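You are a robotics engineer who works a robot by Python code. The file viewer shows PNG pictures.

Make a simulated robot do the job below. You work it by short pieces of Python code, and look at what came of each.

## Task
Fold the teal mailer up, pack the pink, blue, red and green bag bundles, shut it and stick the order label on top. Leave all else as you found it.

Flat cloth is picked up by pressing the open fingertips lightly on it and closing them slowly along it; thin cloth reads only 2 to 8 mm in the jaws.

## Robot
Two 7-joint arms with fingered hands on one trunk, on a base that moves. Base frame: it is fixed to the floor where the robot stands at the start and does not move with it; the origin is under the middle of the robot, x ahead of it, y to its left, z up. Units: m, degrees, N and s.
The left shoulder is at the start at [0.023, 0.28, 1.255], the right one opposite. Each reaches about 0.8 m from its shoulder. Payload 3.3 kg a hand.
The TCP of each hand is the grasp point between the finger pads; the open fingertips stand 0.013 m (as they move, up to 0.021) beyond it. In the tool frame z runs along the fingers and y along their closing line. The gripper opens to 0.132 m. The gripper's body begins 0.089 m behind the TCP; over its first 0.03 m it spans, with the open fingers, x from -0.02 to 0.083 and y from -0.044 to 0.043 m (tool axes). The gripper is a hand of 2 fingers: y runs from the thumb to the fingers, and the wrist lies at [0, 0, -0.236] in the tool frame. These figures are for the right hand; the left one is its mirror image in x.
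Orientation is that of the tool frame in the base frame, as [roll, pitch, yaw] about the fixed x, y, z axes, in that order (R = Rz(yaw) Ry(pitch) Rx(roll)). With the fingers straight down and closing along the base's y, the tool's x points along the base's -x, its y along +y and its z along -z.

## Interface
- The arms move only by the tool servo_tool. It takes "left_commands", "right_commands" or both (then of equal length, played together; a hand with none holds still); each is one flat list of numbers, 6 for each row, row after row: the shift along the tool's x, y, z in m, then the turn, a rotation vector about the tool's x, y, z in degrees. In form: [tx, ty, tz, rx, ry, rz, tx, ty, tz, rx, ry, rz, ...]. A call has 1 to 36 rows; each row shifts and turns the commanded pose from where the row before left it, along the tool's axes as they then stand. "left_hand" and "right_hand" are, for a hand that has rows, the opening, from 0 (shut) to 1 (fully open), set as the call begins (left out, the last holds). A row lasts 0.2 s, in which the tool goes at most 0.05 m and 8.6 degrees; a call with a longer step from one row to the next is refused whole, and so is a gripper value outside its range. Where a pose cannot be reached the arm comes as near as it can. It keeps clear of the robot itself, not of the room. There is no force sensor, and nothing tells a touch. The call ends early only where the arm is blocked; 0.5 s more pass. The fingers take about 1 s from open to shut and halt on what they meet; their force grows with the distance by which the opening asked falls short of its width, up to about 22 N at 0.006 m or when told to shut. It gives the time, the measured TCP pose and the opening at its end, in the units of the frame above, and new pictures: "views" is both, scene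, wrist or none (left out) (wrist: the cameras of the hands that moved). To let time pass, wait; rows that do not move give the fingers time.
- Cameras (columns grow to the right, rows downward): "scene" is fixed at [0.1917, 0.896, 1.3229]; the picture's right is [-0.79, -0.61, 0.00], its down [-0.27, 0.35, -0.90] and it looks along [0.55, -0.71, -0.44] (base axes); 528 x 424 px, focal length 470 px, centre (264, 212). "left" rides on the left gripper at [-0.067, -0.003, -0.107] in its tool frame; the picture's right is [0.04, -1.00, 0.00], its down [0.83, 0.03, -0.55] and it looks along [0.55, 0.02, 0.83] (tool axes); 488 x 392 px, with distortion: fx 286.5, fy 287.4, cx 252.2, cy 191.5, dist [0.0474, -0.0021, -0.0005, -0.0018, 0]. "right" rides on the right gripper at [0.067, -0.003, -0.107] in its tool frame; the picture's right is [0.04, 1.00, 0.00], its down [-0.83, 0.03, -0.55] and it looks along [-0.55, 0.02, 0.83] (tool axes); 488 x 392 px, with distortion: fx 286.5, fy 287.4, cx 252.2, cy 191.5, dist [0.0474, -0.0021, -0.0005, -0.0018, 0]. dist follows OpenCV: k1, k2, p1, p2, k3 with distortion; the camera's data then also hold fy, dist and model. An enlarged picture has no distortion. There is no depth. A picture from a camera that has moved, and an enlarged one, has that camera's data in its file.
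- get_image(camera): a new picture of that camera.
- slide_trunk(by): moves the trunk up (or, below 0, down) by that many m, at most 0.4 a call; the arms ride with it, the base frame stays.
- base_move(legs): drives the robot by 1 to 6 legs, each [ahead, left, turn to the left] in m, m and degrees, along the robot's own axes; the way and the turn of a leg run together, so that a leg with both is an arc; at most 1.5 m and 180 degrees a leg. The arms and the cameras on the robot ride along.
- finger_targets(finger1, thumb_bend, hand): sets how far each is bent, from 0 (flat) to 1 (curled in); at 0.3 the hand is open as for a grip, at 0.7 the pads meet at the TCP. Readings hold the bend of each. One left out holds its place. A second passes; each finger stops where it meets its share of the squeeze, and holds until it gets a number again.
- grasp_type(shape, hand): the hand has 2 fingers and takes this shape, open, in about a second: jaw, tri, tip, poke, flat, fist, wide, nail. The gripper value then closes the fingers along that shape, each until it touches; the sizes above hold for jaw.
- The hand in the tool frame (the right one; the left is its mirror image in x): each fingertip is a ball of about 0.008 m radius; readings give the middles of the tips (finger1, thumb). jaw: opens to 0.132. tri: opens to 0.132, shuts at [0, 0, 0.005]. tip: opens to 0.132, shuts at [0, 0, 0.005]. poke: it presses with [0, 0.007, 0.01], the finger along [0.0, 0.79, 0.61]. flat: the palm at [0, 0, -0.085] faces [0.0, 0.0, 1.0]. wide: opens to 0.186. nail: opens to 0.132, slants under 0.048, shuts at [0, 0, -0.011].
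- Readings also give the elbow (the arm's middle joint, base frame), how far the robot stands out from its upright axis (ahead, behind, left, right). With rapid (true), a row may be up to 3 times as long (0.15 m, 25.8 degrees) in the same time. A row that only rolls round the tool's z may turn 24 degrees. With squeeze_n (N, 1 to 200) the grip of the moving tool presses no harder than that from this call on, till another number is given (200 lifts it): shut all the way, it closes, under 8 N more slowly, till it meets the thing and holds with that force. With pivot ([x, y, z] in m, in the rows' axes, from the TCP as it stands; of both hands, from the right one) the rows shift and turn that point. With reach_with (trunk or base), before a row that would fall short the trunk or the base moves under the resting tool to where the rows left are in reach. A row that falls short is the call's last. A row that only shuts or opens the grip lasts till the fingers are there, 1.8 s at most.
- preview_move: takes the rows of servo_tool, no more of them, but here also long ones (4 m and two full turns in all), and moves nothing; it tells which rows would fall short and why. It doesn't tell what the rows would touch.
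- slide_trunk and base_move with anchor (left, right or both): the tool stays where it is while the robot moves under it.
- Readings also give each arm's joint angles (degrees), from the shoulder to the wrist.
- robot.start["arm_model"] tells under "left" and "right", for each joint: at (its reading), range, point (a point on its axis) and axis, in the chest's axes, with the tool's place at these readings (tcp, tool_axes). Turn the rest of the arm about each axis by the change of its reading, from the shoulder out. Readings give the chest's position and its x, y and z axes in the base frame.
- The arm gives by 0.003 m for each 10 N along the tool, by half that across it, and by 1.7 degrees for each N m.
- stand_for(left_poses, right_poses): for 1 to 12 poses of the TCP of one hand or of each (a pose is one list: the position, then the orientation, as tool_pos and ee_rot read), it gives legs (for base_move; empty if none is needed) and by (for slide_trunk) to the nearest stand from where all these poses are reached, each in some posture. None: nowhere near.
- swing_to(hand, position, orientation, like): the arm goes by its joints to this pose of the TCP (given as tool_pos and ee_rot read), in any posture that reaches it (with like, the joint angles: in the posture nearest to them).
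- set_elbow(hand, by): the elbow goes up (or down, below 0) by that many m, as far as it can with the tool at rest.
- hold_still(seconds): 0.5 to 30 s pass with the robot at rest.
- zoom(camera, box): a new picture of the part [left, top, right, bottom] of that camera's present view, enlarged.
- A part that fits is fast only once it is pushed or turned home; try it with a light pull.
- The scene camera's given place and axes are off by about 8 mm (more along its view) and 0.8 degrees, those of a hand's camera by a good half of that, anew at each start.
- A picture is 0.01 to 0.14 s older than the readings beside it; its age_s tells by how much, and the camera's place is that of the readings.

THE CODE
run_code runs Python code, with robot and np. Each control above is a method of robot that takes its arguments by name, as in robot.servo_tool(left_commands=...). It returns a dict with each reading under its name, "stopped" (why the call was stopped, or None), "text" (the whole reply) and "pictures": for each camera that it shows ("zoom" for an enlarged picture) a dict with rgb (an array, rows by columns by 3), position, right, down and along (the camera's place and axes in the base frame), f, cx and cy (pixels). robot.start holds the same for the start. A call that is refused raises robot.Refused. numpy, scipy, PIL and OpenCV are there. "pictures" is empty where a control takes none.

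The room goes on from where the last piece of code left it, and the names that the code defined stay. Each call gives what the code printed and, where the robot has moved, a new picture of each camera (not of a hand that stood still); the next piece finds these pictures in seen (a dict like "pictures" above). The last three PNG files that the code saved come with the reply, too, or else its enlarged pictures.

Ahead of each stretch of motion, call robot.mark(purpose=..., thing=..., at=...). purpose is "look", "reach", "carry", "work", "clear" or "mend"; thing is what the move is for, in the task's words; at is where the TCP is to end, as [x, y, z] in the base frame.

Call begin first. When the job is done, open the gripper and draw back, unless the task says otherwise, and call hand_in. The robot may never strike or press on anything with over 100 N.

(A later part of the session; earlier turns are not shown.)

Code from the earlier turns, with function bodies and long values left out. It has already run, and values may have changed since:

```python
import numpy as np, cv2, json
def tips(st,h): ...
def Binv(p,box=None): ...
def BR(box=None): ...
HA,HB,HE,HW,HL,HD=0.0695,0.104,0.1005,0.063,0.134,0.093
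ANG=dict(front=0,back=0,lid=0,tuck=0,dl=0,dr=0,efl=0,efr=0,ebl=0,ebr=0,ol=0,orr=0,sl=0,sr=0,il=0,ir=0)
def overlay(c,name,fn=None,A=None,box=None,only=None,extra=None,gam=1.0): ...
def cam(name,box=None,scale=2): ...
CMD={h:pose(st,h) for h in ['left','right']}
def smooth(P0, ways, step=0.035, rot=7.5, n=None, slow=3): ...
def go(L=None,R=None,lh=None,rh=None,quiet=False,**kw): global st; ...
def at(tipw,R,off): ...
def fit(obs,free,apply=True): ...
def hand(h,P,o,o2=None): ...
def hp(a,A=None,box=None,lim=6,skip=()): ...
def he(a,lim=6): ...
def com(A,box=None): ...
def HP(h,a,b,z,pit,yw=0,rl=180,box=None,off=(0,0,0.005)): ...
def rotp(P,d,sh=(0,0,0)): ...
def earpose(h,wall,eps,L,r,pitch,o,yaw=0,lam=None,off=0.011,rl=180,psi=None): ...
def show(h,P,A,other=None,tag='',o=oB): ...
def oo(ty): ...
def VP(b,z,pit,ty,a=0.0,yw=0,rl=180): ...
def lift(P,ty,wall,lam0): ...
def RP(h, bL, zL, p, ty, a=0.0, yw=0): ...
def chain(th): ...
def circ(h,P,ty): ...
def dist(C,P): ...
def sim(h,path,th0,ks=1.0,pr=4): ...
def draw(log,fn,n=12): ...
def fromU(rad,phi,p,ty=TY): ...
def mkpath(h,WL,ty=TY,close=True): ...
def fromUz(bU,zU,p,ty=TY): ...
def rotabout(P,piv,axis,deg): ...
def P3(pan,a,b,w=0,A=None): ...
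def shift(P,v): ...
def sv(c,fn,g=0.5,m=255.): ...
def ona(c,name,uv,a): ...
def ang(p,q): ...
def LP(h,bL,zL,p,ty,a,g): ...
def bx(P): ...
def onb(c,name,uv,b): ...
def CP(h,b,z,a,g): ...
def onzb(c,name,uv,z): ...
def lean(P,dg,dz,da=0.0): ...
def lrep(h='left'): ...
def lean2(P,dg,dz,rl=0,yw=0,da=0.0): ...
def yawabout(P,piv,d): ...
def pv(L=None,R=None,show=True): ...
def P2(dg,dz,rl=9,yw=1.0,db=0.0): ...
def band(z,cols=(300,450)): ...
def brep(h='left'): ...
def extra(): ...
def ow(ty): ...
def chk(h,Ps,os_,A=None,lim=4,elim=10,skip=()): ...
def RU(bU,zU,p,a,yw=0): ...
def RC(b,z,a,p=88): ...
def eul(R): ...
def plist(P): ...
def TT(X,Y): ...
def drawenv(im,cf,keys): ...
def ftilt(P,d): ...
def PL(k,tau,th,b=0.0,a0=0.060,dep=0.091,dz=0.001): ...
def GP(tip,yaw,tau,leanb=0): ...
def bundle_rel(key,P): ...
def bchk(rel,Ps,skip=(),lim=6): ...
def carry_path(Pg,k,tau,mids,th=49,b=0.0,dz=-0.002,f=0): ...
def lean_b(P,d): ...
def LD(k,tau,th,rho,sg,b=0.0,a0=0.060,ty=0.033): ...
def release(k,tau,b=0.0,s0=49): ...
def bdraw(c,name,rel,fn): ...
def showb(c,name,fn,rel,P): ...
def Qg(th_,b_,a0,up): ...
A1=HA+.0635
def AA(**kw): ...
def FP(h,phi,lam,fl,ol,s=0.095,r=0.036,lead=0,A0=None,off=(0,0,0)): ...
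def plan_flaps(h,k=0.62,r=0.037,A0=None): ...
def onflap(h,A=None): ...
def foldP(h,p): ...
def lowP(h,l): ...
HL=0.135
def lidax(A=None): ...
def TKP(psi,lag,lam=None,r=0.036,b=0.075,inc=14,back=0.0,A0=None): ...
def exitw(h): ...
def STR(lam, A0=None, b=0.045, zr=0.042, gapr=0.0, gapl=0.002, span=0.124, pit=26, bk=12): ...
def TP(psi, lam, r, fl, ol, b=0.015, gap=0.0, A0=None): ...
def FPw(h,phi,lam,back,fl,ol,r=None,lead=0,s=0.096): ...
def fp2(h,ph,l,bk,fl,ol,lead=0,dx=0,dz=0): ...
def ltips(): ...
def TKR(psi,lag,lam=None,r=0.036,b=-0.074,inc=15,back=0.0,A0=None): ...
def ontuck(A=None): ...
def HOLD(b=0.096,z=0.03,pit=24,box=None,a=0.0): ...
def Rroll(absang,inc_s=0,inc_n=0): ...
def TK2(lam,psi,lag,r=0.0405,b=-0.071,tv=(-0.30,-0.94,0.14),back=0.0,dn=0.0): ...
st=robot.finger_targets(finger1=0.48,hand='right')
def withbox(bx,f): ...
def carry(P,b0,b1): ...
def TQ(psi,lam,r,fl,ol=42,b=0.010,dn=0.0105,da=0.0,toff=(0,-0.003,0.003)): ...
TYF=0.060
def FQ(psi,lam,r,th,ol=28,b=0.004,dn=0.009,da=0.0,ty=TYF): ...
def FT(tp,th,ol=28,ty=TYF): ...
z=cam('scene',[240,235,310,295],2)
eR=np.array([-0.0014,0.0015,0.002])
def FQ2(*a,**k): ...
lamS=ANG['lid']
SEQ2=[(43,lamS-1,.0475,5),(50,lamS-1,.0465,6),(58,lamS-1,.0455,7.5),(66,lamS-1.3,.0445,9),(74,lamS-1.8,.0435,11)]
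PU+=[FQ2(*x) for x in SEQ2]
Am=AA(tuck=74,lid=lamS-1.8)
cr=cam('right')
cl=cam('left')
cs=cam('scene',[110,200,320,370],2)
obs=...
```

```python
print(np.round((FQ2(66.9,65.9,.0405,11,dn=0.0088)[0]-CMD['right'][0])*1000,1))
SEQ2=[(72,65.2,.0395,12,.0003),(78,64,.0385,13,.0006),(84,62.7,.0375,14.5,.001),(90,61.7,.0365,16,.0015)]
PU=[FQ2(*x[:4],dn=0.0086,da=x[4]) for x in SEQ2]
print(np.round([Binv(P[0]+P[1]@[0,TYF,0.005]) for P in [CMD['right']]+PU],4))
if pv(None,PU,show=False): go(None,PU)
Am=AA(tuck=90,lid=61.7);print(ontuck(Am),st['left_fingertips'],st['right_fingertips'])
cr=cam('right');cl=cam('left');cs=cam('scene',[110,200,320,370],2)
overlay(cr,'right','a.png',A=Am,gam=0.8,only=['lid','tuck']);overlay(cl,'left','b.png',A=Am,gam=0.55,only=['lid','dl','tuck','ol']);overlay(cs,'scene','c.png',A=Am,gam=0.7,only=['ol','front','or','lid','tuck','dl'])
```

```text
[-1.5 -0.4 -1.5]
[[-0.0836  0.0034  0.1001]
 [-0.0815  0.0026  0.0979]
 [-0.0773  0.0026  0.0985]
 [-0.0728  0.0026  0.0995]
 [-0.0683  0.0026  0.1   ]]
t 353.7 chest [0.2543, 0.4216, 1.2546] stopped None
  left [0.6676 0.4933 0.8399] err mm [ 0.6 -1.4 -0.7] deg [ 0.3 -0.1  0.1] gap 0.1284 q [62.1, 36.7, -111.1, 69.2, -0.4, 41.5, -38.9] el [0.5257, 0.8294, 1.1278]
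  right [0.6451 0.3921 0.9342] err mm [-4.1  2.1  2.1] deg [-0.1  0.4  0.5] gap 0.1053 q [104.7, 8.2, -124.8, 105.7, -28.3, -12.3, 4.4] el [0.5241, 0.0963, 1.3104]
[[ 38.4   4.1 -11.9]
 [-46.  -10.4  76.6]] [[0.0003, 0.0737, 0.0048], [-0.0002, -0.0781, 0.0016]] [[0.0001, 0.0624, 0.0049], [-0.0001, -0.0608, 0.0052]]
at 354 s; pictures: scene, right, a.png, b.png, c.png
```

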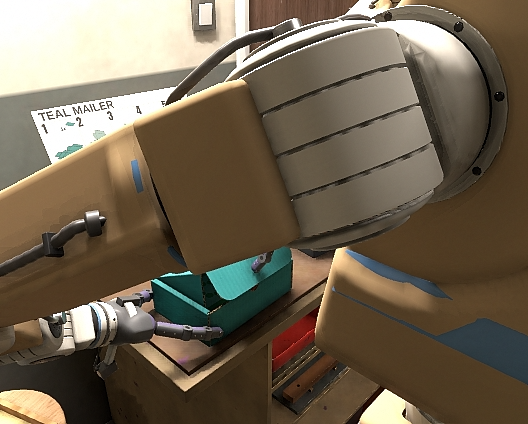

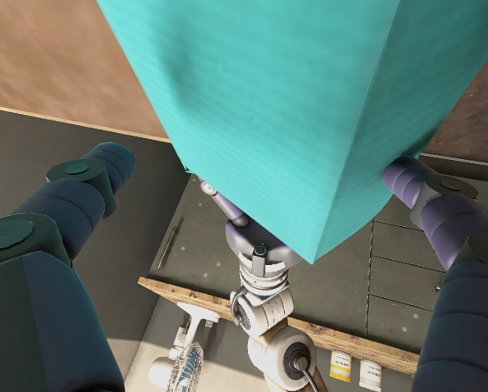

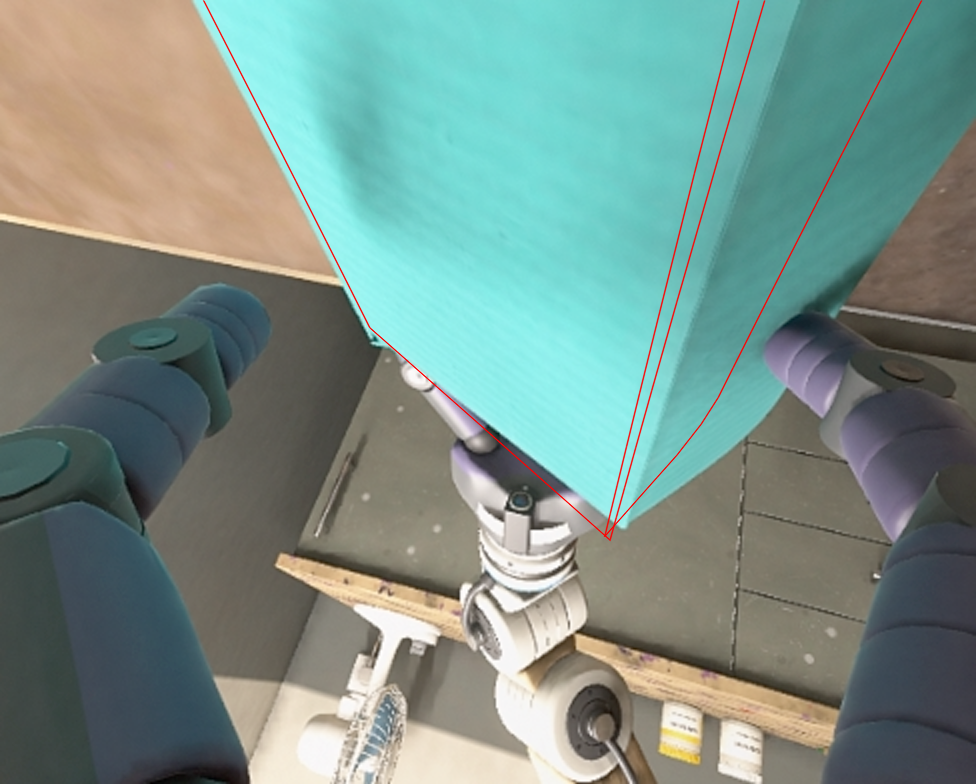

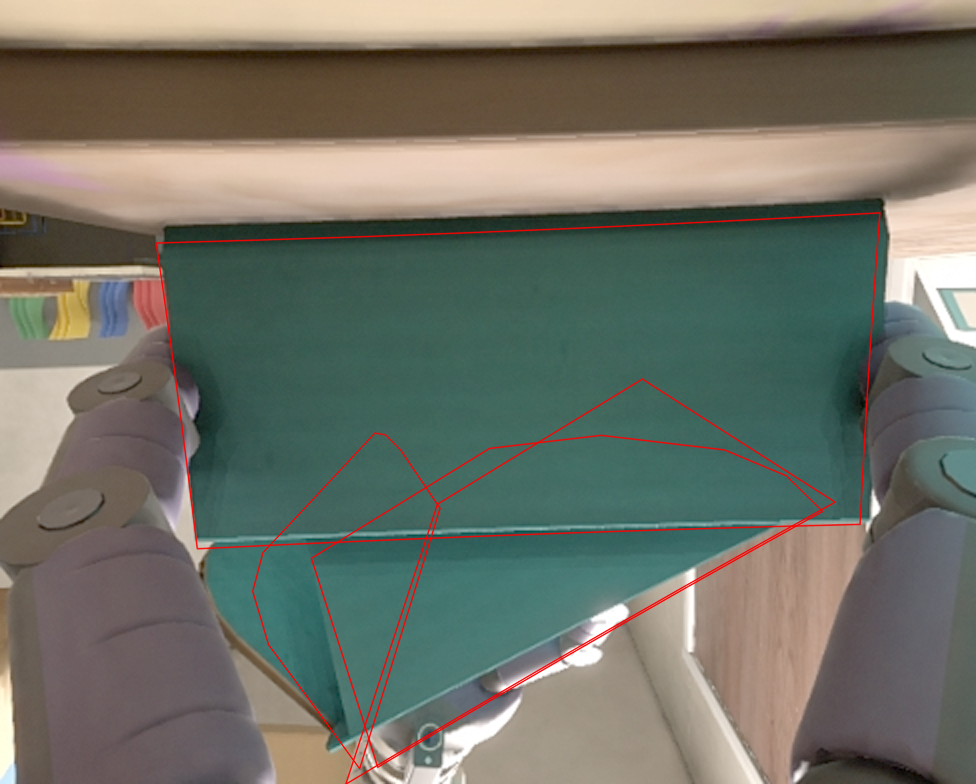

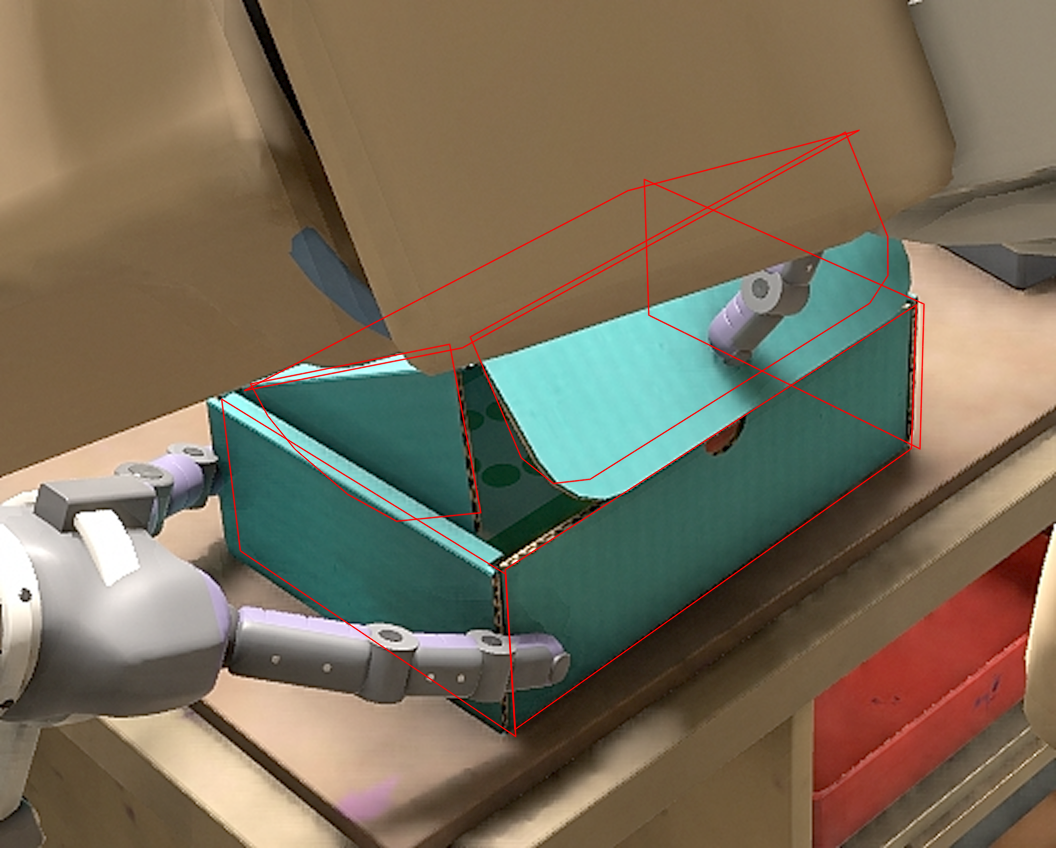

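```python
obs=[('right',cr,(624,529),'lid',(A1+HL,HD,-0.003)),('left',cl,(330,747),'lid',(A1+HL,HD,-0.0015)),('right',cr,(375,343),'back',(A1,HE,-0.0015)),
('scene',cs,(208,402),'ol',(0.0705,0.1675,-0.003)),('scene',cs,(226,550),'ol',(0.0705,HB,-0.003)),('scene',cs,(501,567),'front',(-HA-HW,HE,-0.0015)),('scene',cs,(907,450),'front',(-HA,-HE,-0.003)),('scene',cs,(908,303),'front',(-HA-HW,-HE,-0.0015)),('scene',cs,(500,735),'ol',(-0.0705,HB,-0.003)),('scene',cs,(615,494),'tuck',(A1+HL+0.057,0.068,-0.0015)),('scene',cs,(477,532),'dl',(0.242,0.147,-0.0015)),('scene',cs,(470,366),'lid',(A1+HL,HD,-0.0015)),
('left',cl,(164,227),'ol',(-0.0705,HB,-0.003)),('left',cl,(882,200),'ol',(0.0705,HB,-0.003))]
ANG.update(tuck=76,lid=65)
fit(obs,['x','y','psi','lid','tuck','back'])
print(ontuck());print('tip',np.round(Binv(P3('tuck',A1+HL+0.057,0,-0.003)),4),'wall',np.round(Binv(P3('front',-HA-HW,0,0)),4),[np.round(Binv(t),4) for t in tips(st,'right')])
z=cam('scene',[225,235,295,295],2);overlay(z,'scene','c.png',gam=0.7,only=['front','tuck'])
z=cam('right',[340,120,488,240],2);sv(z,'a.png',0.8)
```

```text
delta {'x': np.float64(3.8), 'y': np.float64(0.1), 'psi': np.float64(0.4), 'lid': np.float64(-3.1), 'tuck': np.float64(3.9), 'back': np.float64(3.2)} res mm [-1.6  0.3  0.2  5.2 -0.7 -1.  -0.4 -0.5 -0.   0.9  0.3  0.   0.5 -1.2  0.7 -0.4  0.8  0.6  0.3  1.7  0.9  0.7  0.3  0.5 -0.1  3.3  6.8  2.2]
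{'c': array([0.6655, 0.3968]), 'psi': np.float64(-3.1486961263864335)} [ 0.0898 -0.1559  0.    ] {'front': 89.7, 'back': 91.5, 'lid': 61.9, 'tuck': 79.9, 'dl': 88.0, 'dr': 88.0, 'efl': 90.0, 'efr': 90.0, 'ebl': 90.0, 'ebr': 90.0, 'ol': 90.1, 'orr': 90.3, 'sl': 90.0, 'sr': 90.0, 'il': 90.0, 'ir': 90.0}
[[ 32.    4.3  -8.7]
 [-62.3 -11.1  69.2]]
tip [-0.0882  0.      0.0777] wall [-0.0683  0.      0.0615] [array([-0.079 ,  0.0043,  0.102 ]), array([ 0.0398, -0.0111,  0.131 ])]
at 354 s; pictures: c.png, a.png
```

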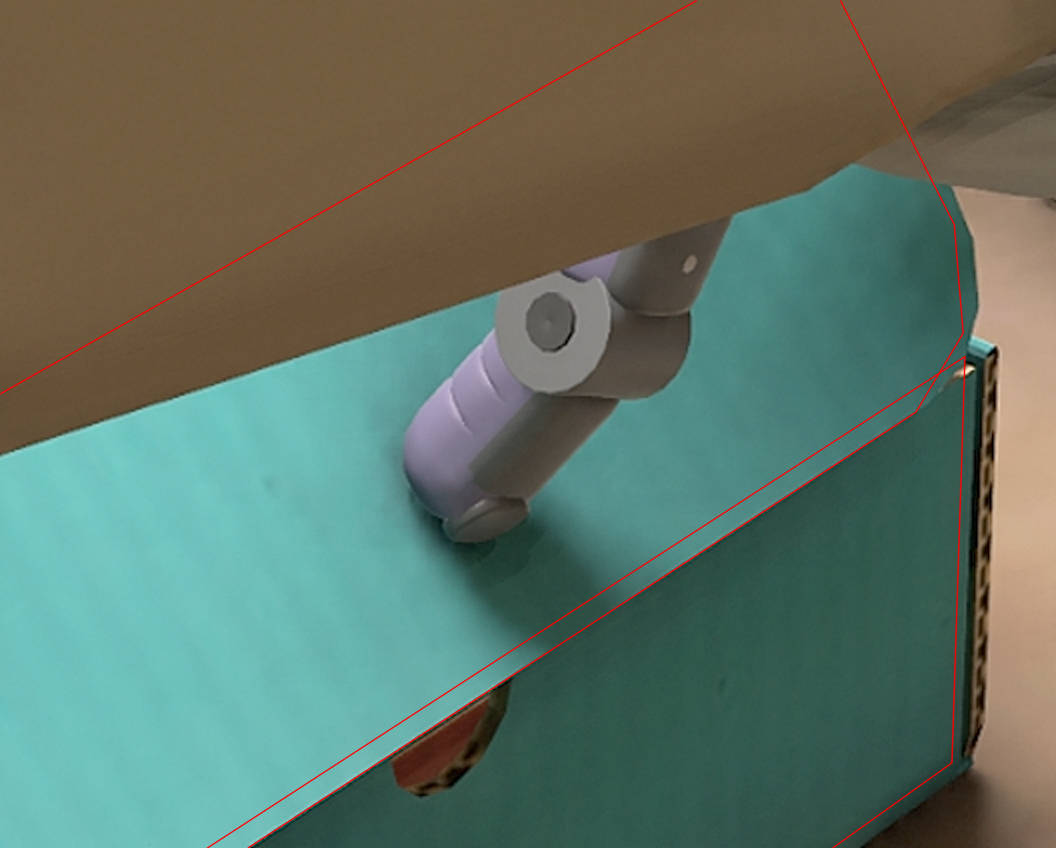

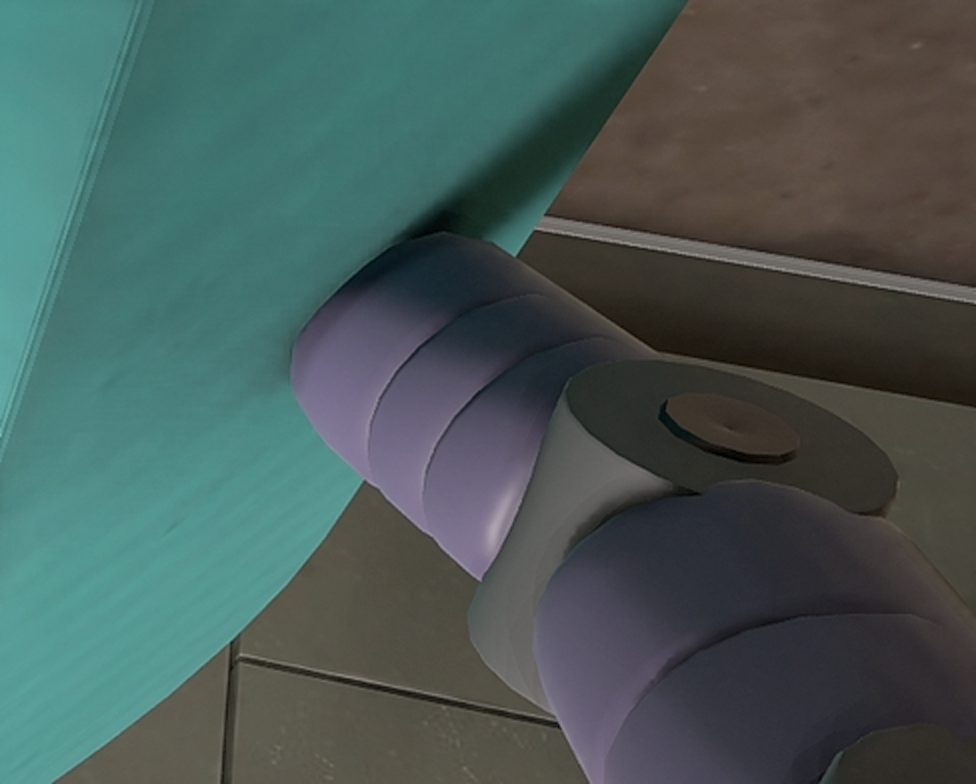

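```python
P_now=FQ2(79.9,61.9,.032,16,dn=0.0087);off=CMD['right'][0]-P_now[0];print(np.round(off*1000,1))
SEQ2=[(86,61.7,.0312,17,.0006),(93,61.5,.0303,18,.0012),(100,61.3,.0294,19,.002),(106,61.2,.0286,20,.0026)]
PU=[shift(FQ2(*x[:4],dn=0.0087,da=x[4]),off) for x in SEQ2]
print(np.round([Binv(P[0]+P[1]@[0,TYF,0.005]) for P in [CMD['right']]+PU],4))
if pv(None,PU,show=False): go(None,PU)
Am=AA(tuck=106,lid=61.2);print(ontuck(Am),st['left_fingertips'],st['right_fingertips'])
cr=cam('right');cl=cam('left');cs=cam('scene',[110,200,320,370],2)
overlay(cr,'right','a.png',A=Am,gam=0.8,only=['lid','tuck']);overlay(cl,'left','b.png',A=Am,gam=0.55,only=['lid','dl','tuck','ol']);overlay(cs,'scene','c.png',A=Am,gam=0.7,only=['ol','front','or','lid','tuck','dl'])
```

```text
[ 5.3 -0.5  0.1]
[[-0.0721  0.0028  0.1   ]
 [-0.0687  0.0023  0.0986]
 [-0.0648  0.0023  0.0972]
 [-0.0605  0.0023  0.0963]
 [-0.0569  0.0023  0.0956]]
t 354.9 chest [0.2549, 0.4218, 1.2546] stopped None
  left [0.6696 0.4946 0.84  ] err mm [ 2.6 -0.1 -0.6] deg [ 0.5 -0.1  0.3] gap 0.1282 q [62.1, 36.9, -111.0, 69.3, -0.4, 41.3, -38.8] el [0.5268, 0.8284, 1.1257]
  right [0.6589 0.3892 0.9316] err mm [-3.9  1.8  0.5] deg [-0.2  0.6  0.2] gap 0.103 q [104.1, 7.9, -125.2, 105.6, -28.1, -16.7, 4.4] el [0.5278, 0.0961, 1.3056]
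[[ 26.7   2.9  -1.5]
 [-28.4 -15.1 101.4]] [[0.0003, 0.0727, 0.0037], [0.0001, -0.0795, 0.0017]] [[0.0001, 0.0573, 0.0043], [-0.0001, -0.0608, 0.0052]]
at 355 s; pictures: scene, right, a.png, b.png, c.png
```

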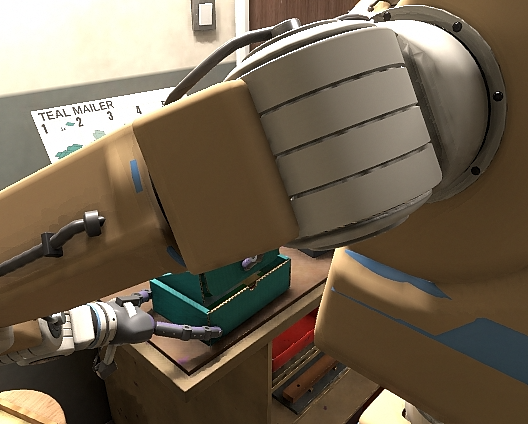

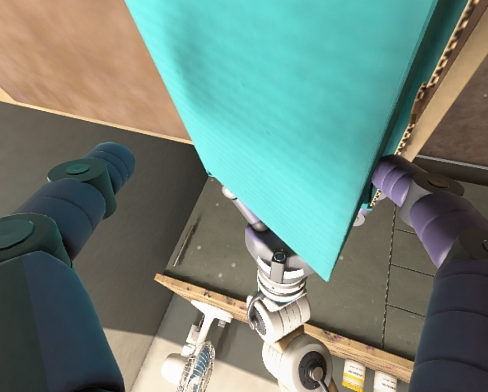

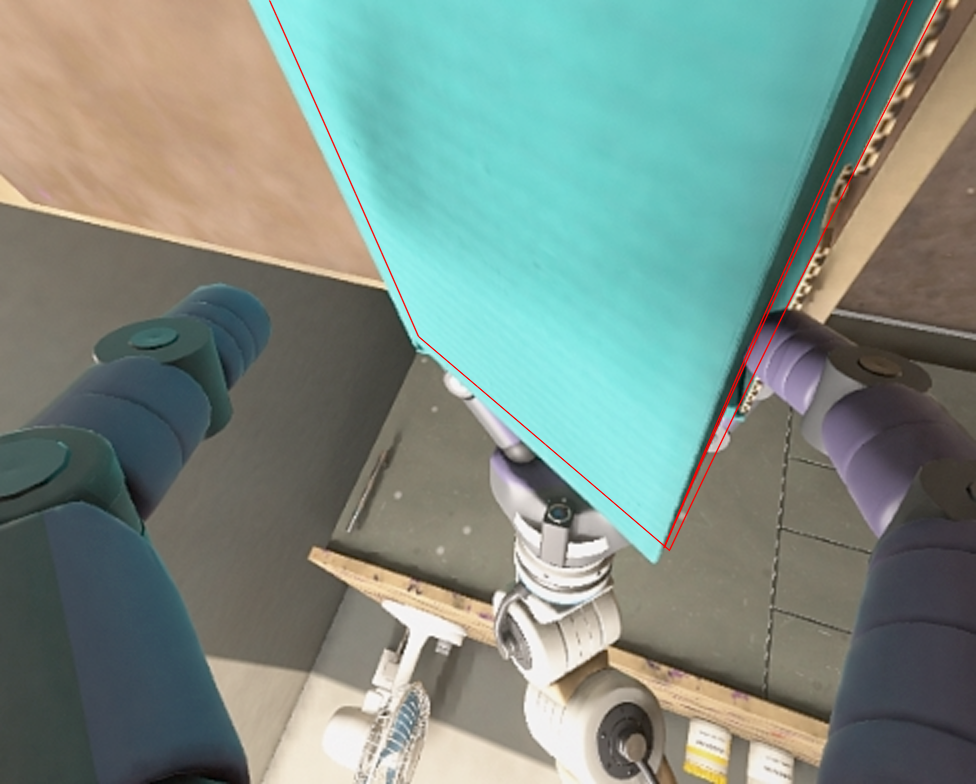

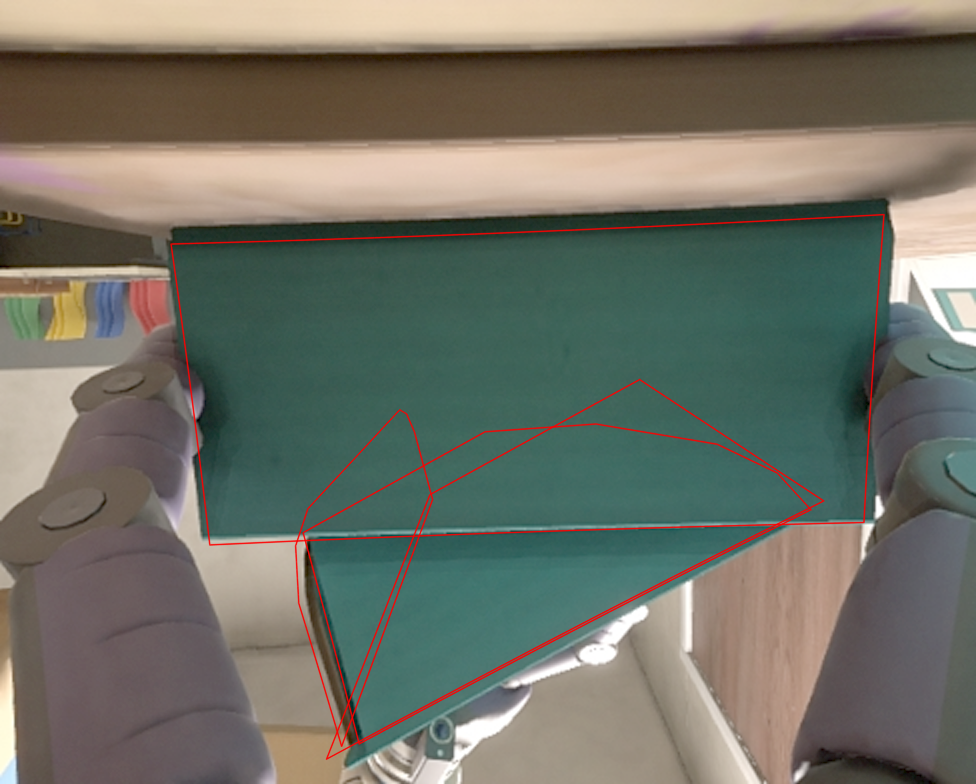

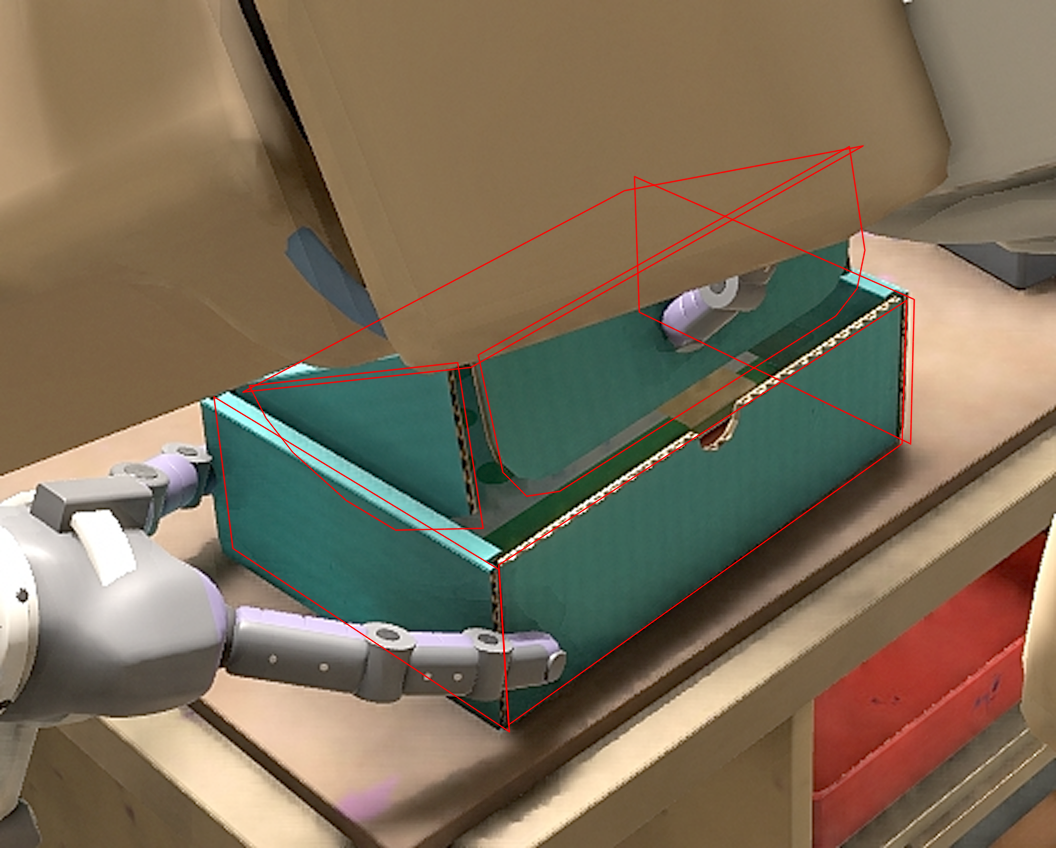

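```python
obs=[('right',cr,(655,562),'lid',(A1+HL,HD,-0.003)),('left',cl,(345,765),'lid',(A1+HL,HD,-0.0015)),('right',cr,(420,349),'back',(A1,HE,-0.0015)),('right',cr,(824,238),'front',(-HA-HW,0.0,-0.0015)),
('scene',cs,(203,402),'ol',(0.0705,0.1675,-0.003)),('scene',cs,(221,549),'ol',(0.0705,HB,-0.003)),('scene',cs,(500,564),'front',(-HA-HW,HE,-0.0015)),('scene',cs,(898,446),'front',(-HA,-HE,-0.003)),('scene',cs,(899,298),'front',(-HA-HW,-HE,-0.0015)),('scene',cs,(499,730),'ol',(-0.0705,HB,-0.003)),('scene',cs,(545,477),'tuck',(A1+HL+0.057,0.068,-0.0015)),('scene',cs,(474,515),'dl',(0.242,0.147,-0.0015)),('scene',cs,(500,462),'tuck',(A1+HL+0.046,0.085,-0.0015)),
('left',cl,(173,228),'ol',(-0.0705,HB,-0.003)),('left',cl,(887,200),'ol',(0.0705,HB,-0.003))]
ANG.update(tuck=111,lid=61,back=89.5)
fit(obs,['x','y','psi','lid','tuck','back'])
print(ontuck());print('tip',np.round(Binv(P3('tuck',A1+HL+0.057,0,-0.003)),4),'wall',np.round(Binv(P3('front',-HA-HW,0,0)),4),[np.round(Binv(t),4) for t in tips(st,'right')])
overlay(cs,'scene','c.png',gam=0.6,only=['ol','front','or','lid','tuck','dl'])
```

```text
delta {'x': np.float64(2.9), 'y': np.float64(0.0), 'psi': np.float64(0.7), 'lid': np.float64(-1.3), 'tuck': np.float64(1.9), 'back': np.float64(2.2)} res mm [-0.7 -0.  -0.4  2.3 -1.1 -0.2  0.3 -5.2 -0.6 -0.7 -0.2  1.1 -0.  -0.1  1.  -1.6  1.1 -0.3  0.4  1.  -0.3 -0.5  0.8  1.6  0.2  2.5 -0.   3.5  4.9
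  2.7]
{'c': array([0.6685, 0.3968]), 'psi': np.float64(-2.4527639877634444)} [ 0.0927 -0.1556  0.    ] {'front': 89.7, 'back': 91.7, 'lid': 59.7, 'tuck': 112.9, 'dl': 88.0, 'dr': 88.0, 'efl': 90.0, 'efr': 90.0, 'ebl': 90.0, 'ebr': 90.0, 'ol': 90.1, 'orr': 90.3, 'sl': 90.0, 'sr': 90.0, 'il': 90.0, 'ir': 90.0}
[[ 29.6   3.4  -8. ]
 [-15.2 -15.8  99.5]]
tip [-0.058   0.      0.0701] wall [-0.0683  0.      0.0615] [array([-0.0618,  0.0034,  0.098 ]), array([ 0.0497, -0.0158,  0.1319])]
at 355 s; pictures: c.png
```

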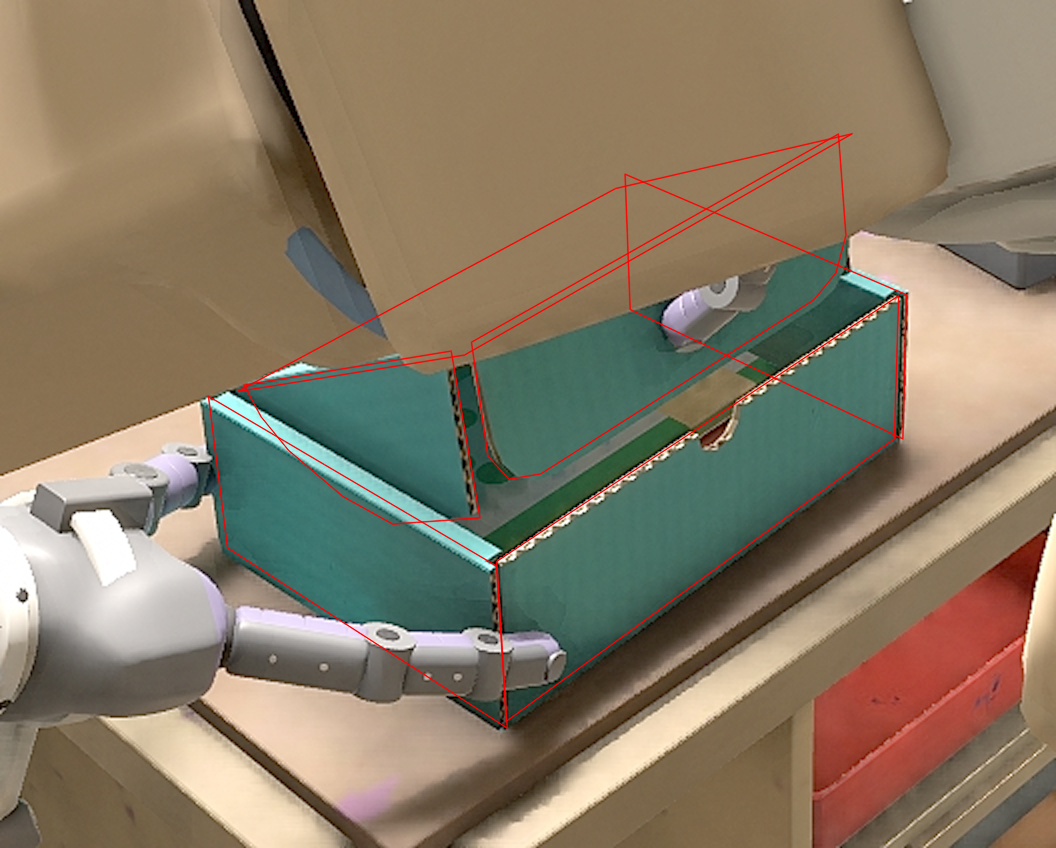

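```python
l0_,p0_=ANG['lid'],ANG['tuck']
P_now=FQ2(p0_,l0_,.0296,20,dn=0.008);off=CMD['right'][0]-P_now[0];print(np.round(off*1000,1))
SEQ2=[(p0_-0.3,l0_+2,.0297,20),(p0_-1,l0_+5,.030,20),(p0_-2,l0_+8,.0303,20),(p0_-3,l0_+10.3,.0305,20),(p0_-3.5,l0_+11.5,.0307,20)]
PU=[shift(FQ2(*x,dn=0.008),off) for x in SEQ2]
d0=Binv(tips(st,'right')[0])-Binv(CMD['right'][0]+CMD['right'][1]@[0,TYF,0.005])
print(np.round([Binv(P[0]+P[1]@[0,TYF,0.005])+d0 for P in [CMD['right']]+PU],4))
if pv(None,PU,show=False): go(None,PU)
Am=AA(tuck=SEQ2[-1][0],lid=SEQ2[-1][1]);print(ontuck(Am),st['left_fingertips'],st['right_fingertips']);print('tip',np.round(Binv(P3('tuck',A1+HL+0.057,0,-0.003,Am)),4))
cr=cam('right');cl=cam('left');cs=cam('scene',[110,200,320,370],2)
overlay(cr,'right','a.png',A=Am,gam=0.8,only=['lid']);overlay(cl,'left','b.png',A=Am,gam=0.55,only=['lid','dl','tuck','ol']);overlay(cs,'scene','c.png',A=Am,gam=0.7,only=['ol','front','or','lid','tuck','dl'])
```

```text
[ 0.3 -0.4 -0.4]
[[-0.0618  0.0034  0.098 ]
 [-0.0632  0.0028  0.0934]
 [-0.0651  0.0028  0.0863]
 [-0.0667  0.0028  0.0792]
 [-0.0678  0.0028  0.0737]
 [-0.0683  0.0028  0.0707]]
t 356.7 chest [0.2547, 0.4236, 1.2559] stopped None
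  left [0.67   0.4946 0.84  ] err mm [ 3.  -0.1 -0.6] deg [ 0.5 -0.1  0.4] gap 0.1275 q [61.9, 36.7, -110.9, 69.0, -0.2, 41.4, -38.9] el [0.5266, 0.8282, 1.1276]
  right [0.6545 0.389  0.9074] err mm [-1.9  1.3  3.6] deg [0.2 0.4 0.2] gap 0.1026 q [98.0, 9.0, -124.4, 104.0, -27.5, -19.9, -1.0] el [0.5295, 0.0929, 1.2762]
[[ 28.6   3.1  -7.3]
 [ -1.9 -15.6 106.9]] [[0.0003, 0.0735, 0.0039], [0.0005, -0.0781, 0.0031]] [[0.0, 0.0589, 0.0048], [-0.0001, -0.0608, 0.0052]]
tip [-0.0606  0.      0.0447]
at 357 s; pictures: scene, right, a.png, b.png, c.png
```

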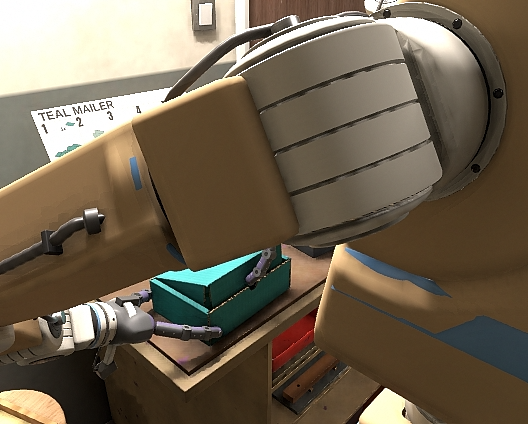

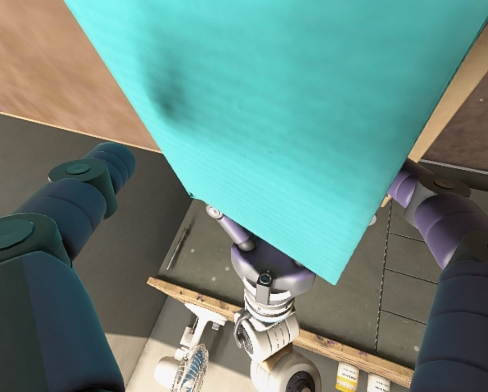

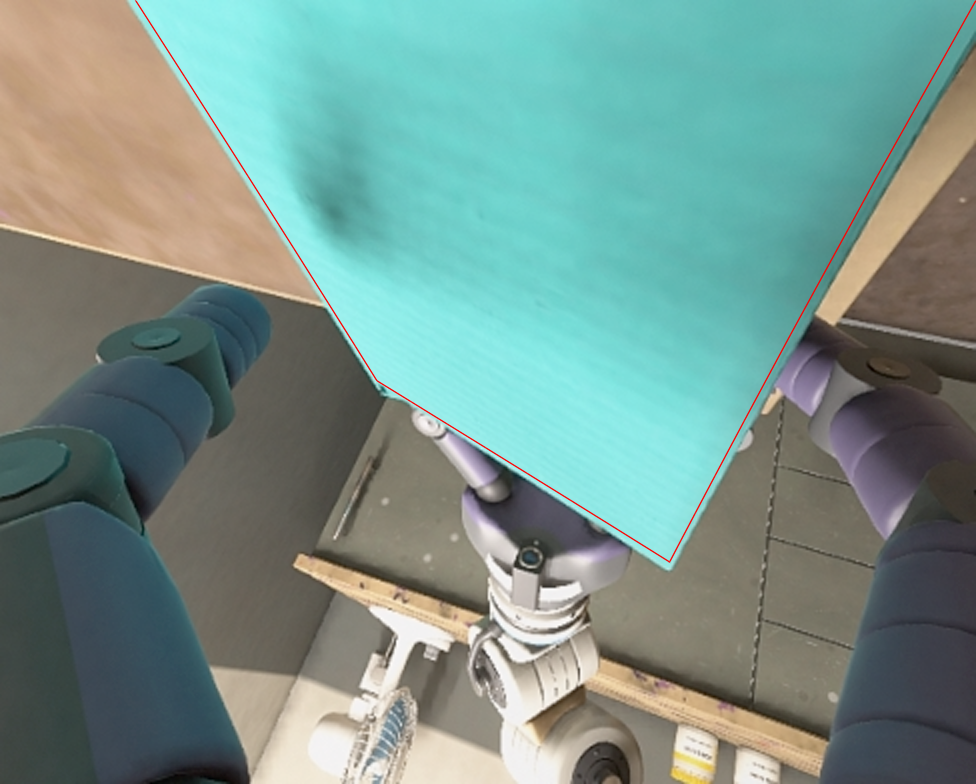

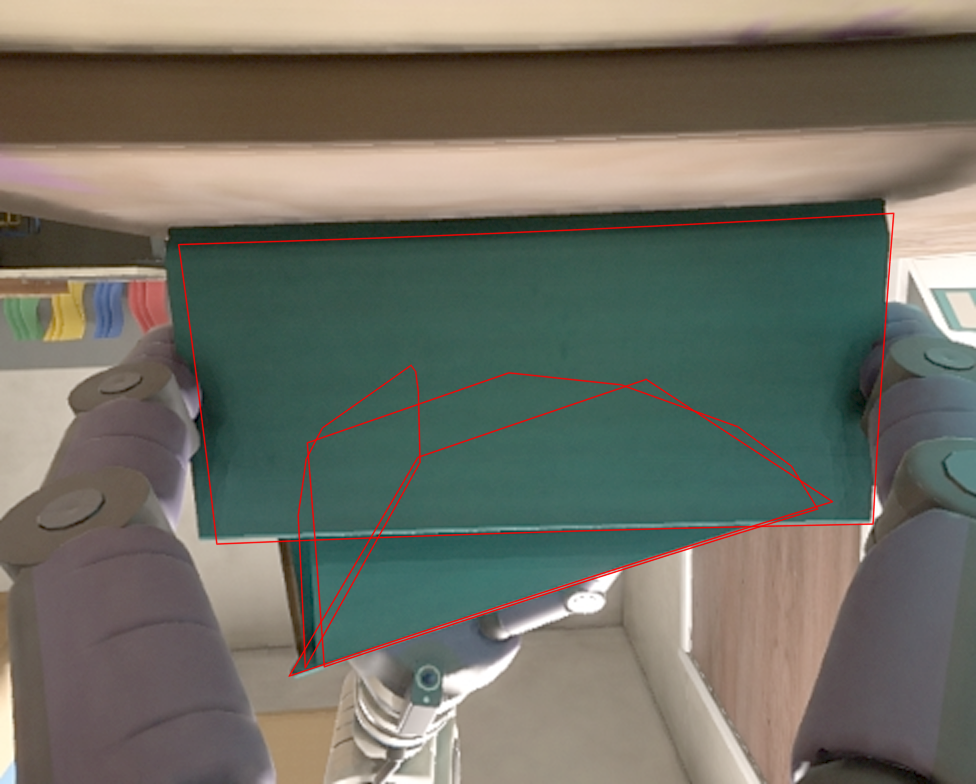

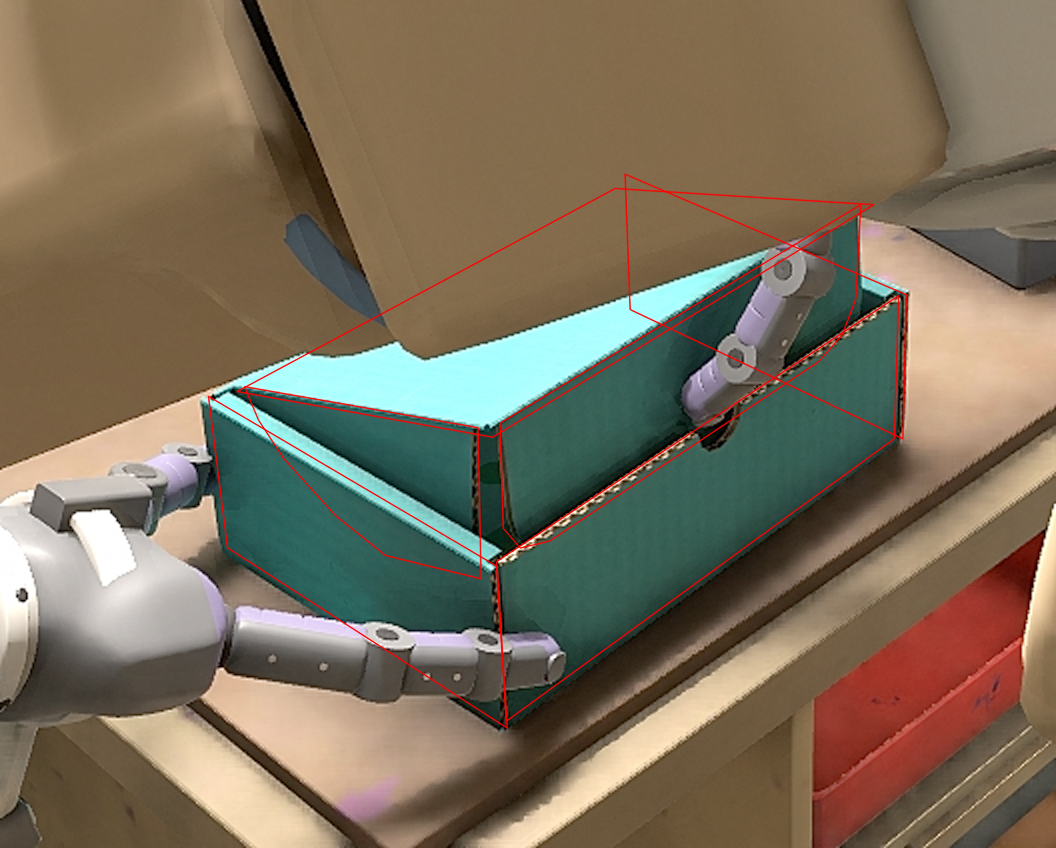

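```python
ANG.update(lid=SEQ2[-1][1]-0.5,tuck=104)
def TH_(tp,th=12,ol=28):
    P=FT(np.zeros(3),th,ol);return shift(at(tp,P[1],[0,-TYF,0.005]),-eR)
def lidpt(lam,s,b=0.0,gap=0.0): return P3('lid',A1+s,b,-0.011-gap,AA(lid=lam))
lamS=ANG['lid']
Ph=TH_(lidpt(lamS,0.117,-0.008,0.010))
W=[shift(CMD['right'],BR()@np.array([-0.006,0,0.0005]))]
W+=smooth(W[0],[shift(W[0],BR()@np.array([-0.022,0,0.012])),shift(Ph,BR()@np.array([0.012,0,0.006])),Ph],n=6,slow=2)
chk('right',W,oo(TYF),lim=6,elim=15)
lamF=90-(ANG['back']-90)
PR=[TH_(lidpt(l,0.117,-0.008)) for l in [lamS+1,lamS+6,lamS+11,lamF-3.5,lamF-1,lamF+1]]
for P in PR[-1:]: print(hp(hand('right',P,oo(TYF)),AA(lid=lamF,tuck=90),lim=8),he(hand('right',P,oo(TYF)),lim=20))
robot.mark(purpose='work',thing='mailer lid (press shut)',at=[float(x) for x in PR[-1][0]])
if pv(None,W+PR): go(None,W)
cs=cam('scene',[110,200,320,370],2);overlay(cs,'scene','c.png',gam=0.7,only=['ol','front','or','lid','tuck','dl'])
```

```text
right 0 [('front', 'f1 tip', -1), ('tuck', 'f1 tip', 0)] []
[('lid', 'th tip', -4)] []
13 rows | ['every row is in reach']
t 358.6 chest [0.2538, 0.4238, 1.2576] stopped None
  left [0.6686 0.494  0.8405] err mm [ 1.6 -0.7 -0.1] deg [ 0.4 -0.2  0.2] gap 0.1277 q [61.7, 36.7, -111.0, 68.8, -0.1, 41.4, -39.1] el [0.5237, 0.8311, 1.1278]
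  right [0.5704 0.3953 0.9211] err mm [-1.7  0.3  0.6] deg [ 0.1 -0.1 -0.1] gap 0.1019 q [101.2, 9.4, -122.0, 117.9, -32.4, -21.1, 8.3] el [0.5268, 0.0884, 1.2963]
at 359 s; pictures: scene, right, c.png
```

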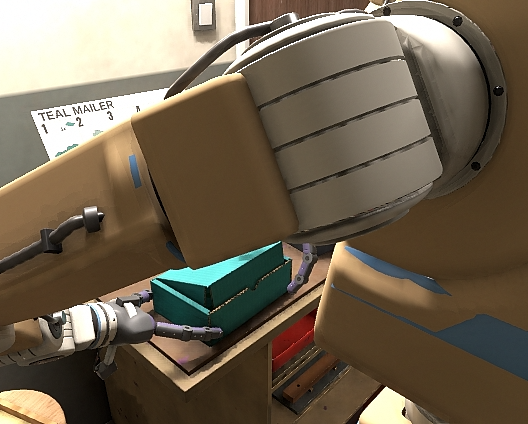

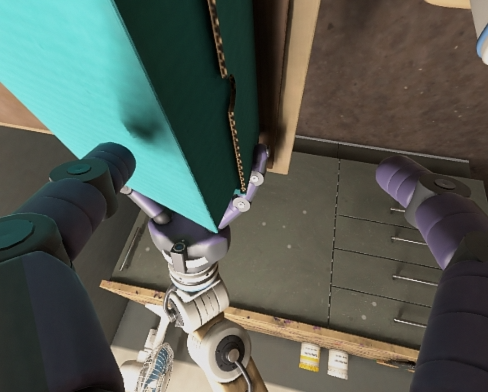

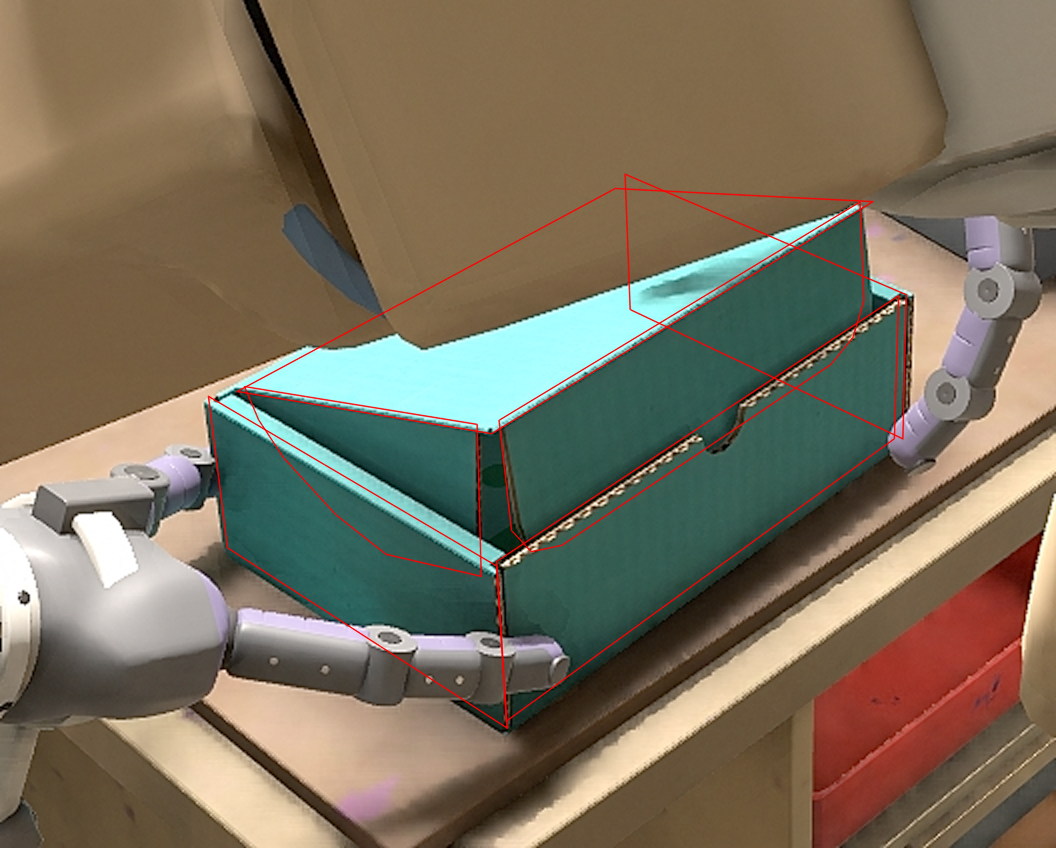

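```python
c=cam('scene',[110,200,320,370],4)
sv(c,'a.png',1.0) if True else None
print(CMD)
print(len(PR))
for p in PR: print(np.round(p[0],4), np.round(Binv(p[0]),4))
import inspect
```

```text
{'left': (array([0.667 , 0.4947, 0.8406]), array([[-0.0215, -0.9986, -0.0484],
       [-0.4062,  0.053 , -0.9123],
       [ 0.9135, -0.    , -0.4067]])), 'right': (array([0.5721, 0.395 , 0.9205]), array([[-0.0378, -0.9731,  0.2274],
       [-0.8821,  0.1394,  0.4499],
       [-0.4695, -0.1836, -0.8637]]))}
6
[0.5683 0.3952 0.9091] [-0.1    -0.0059  0.0959]
[0.565  0.3953 0.8994] [-0.1033 -0.0059  0.0862]
[0.5626 0.3954 0.8894] [-0.1057 -0.0059  0.0762]
[0.5615 0.3955 0.8831] [-0.1068 -0.0059  0.0699]
[0.5609 0.3955 0.878 ] [-0.1074 -0.0059  0.0648]
[0.5606 0.3955 0.8739] [-0.1078 -0.0059  0.0607]
at 359 s; pictures: none, as the robot has not moved
```

View /tmp/a.png

```text
The path /tmp/a.png does not exist. Please provide a valid path.
```

```python
import os
print(os.getcwd())
c=cam('scene',[110,200,320,370],4); sv(c,'s1.png',0.7)
c=cam('right'); sv(c,'s2.png',0.7)
c=cam('left'); sv(c,'s3.png',0.7)
```

```text
/workdir/runs/start0
at 359 s; pictures: s2.png, s3.png
```

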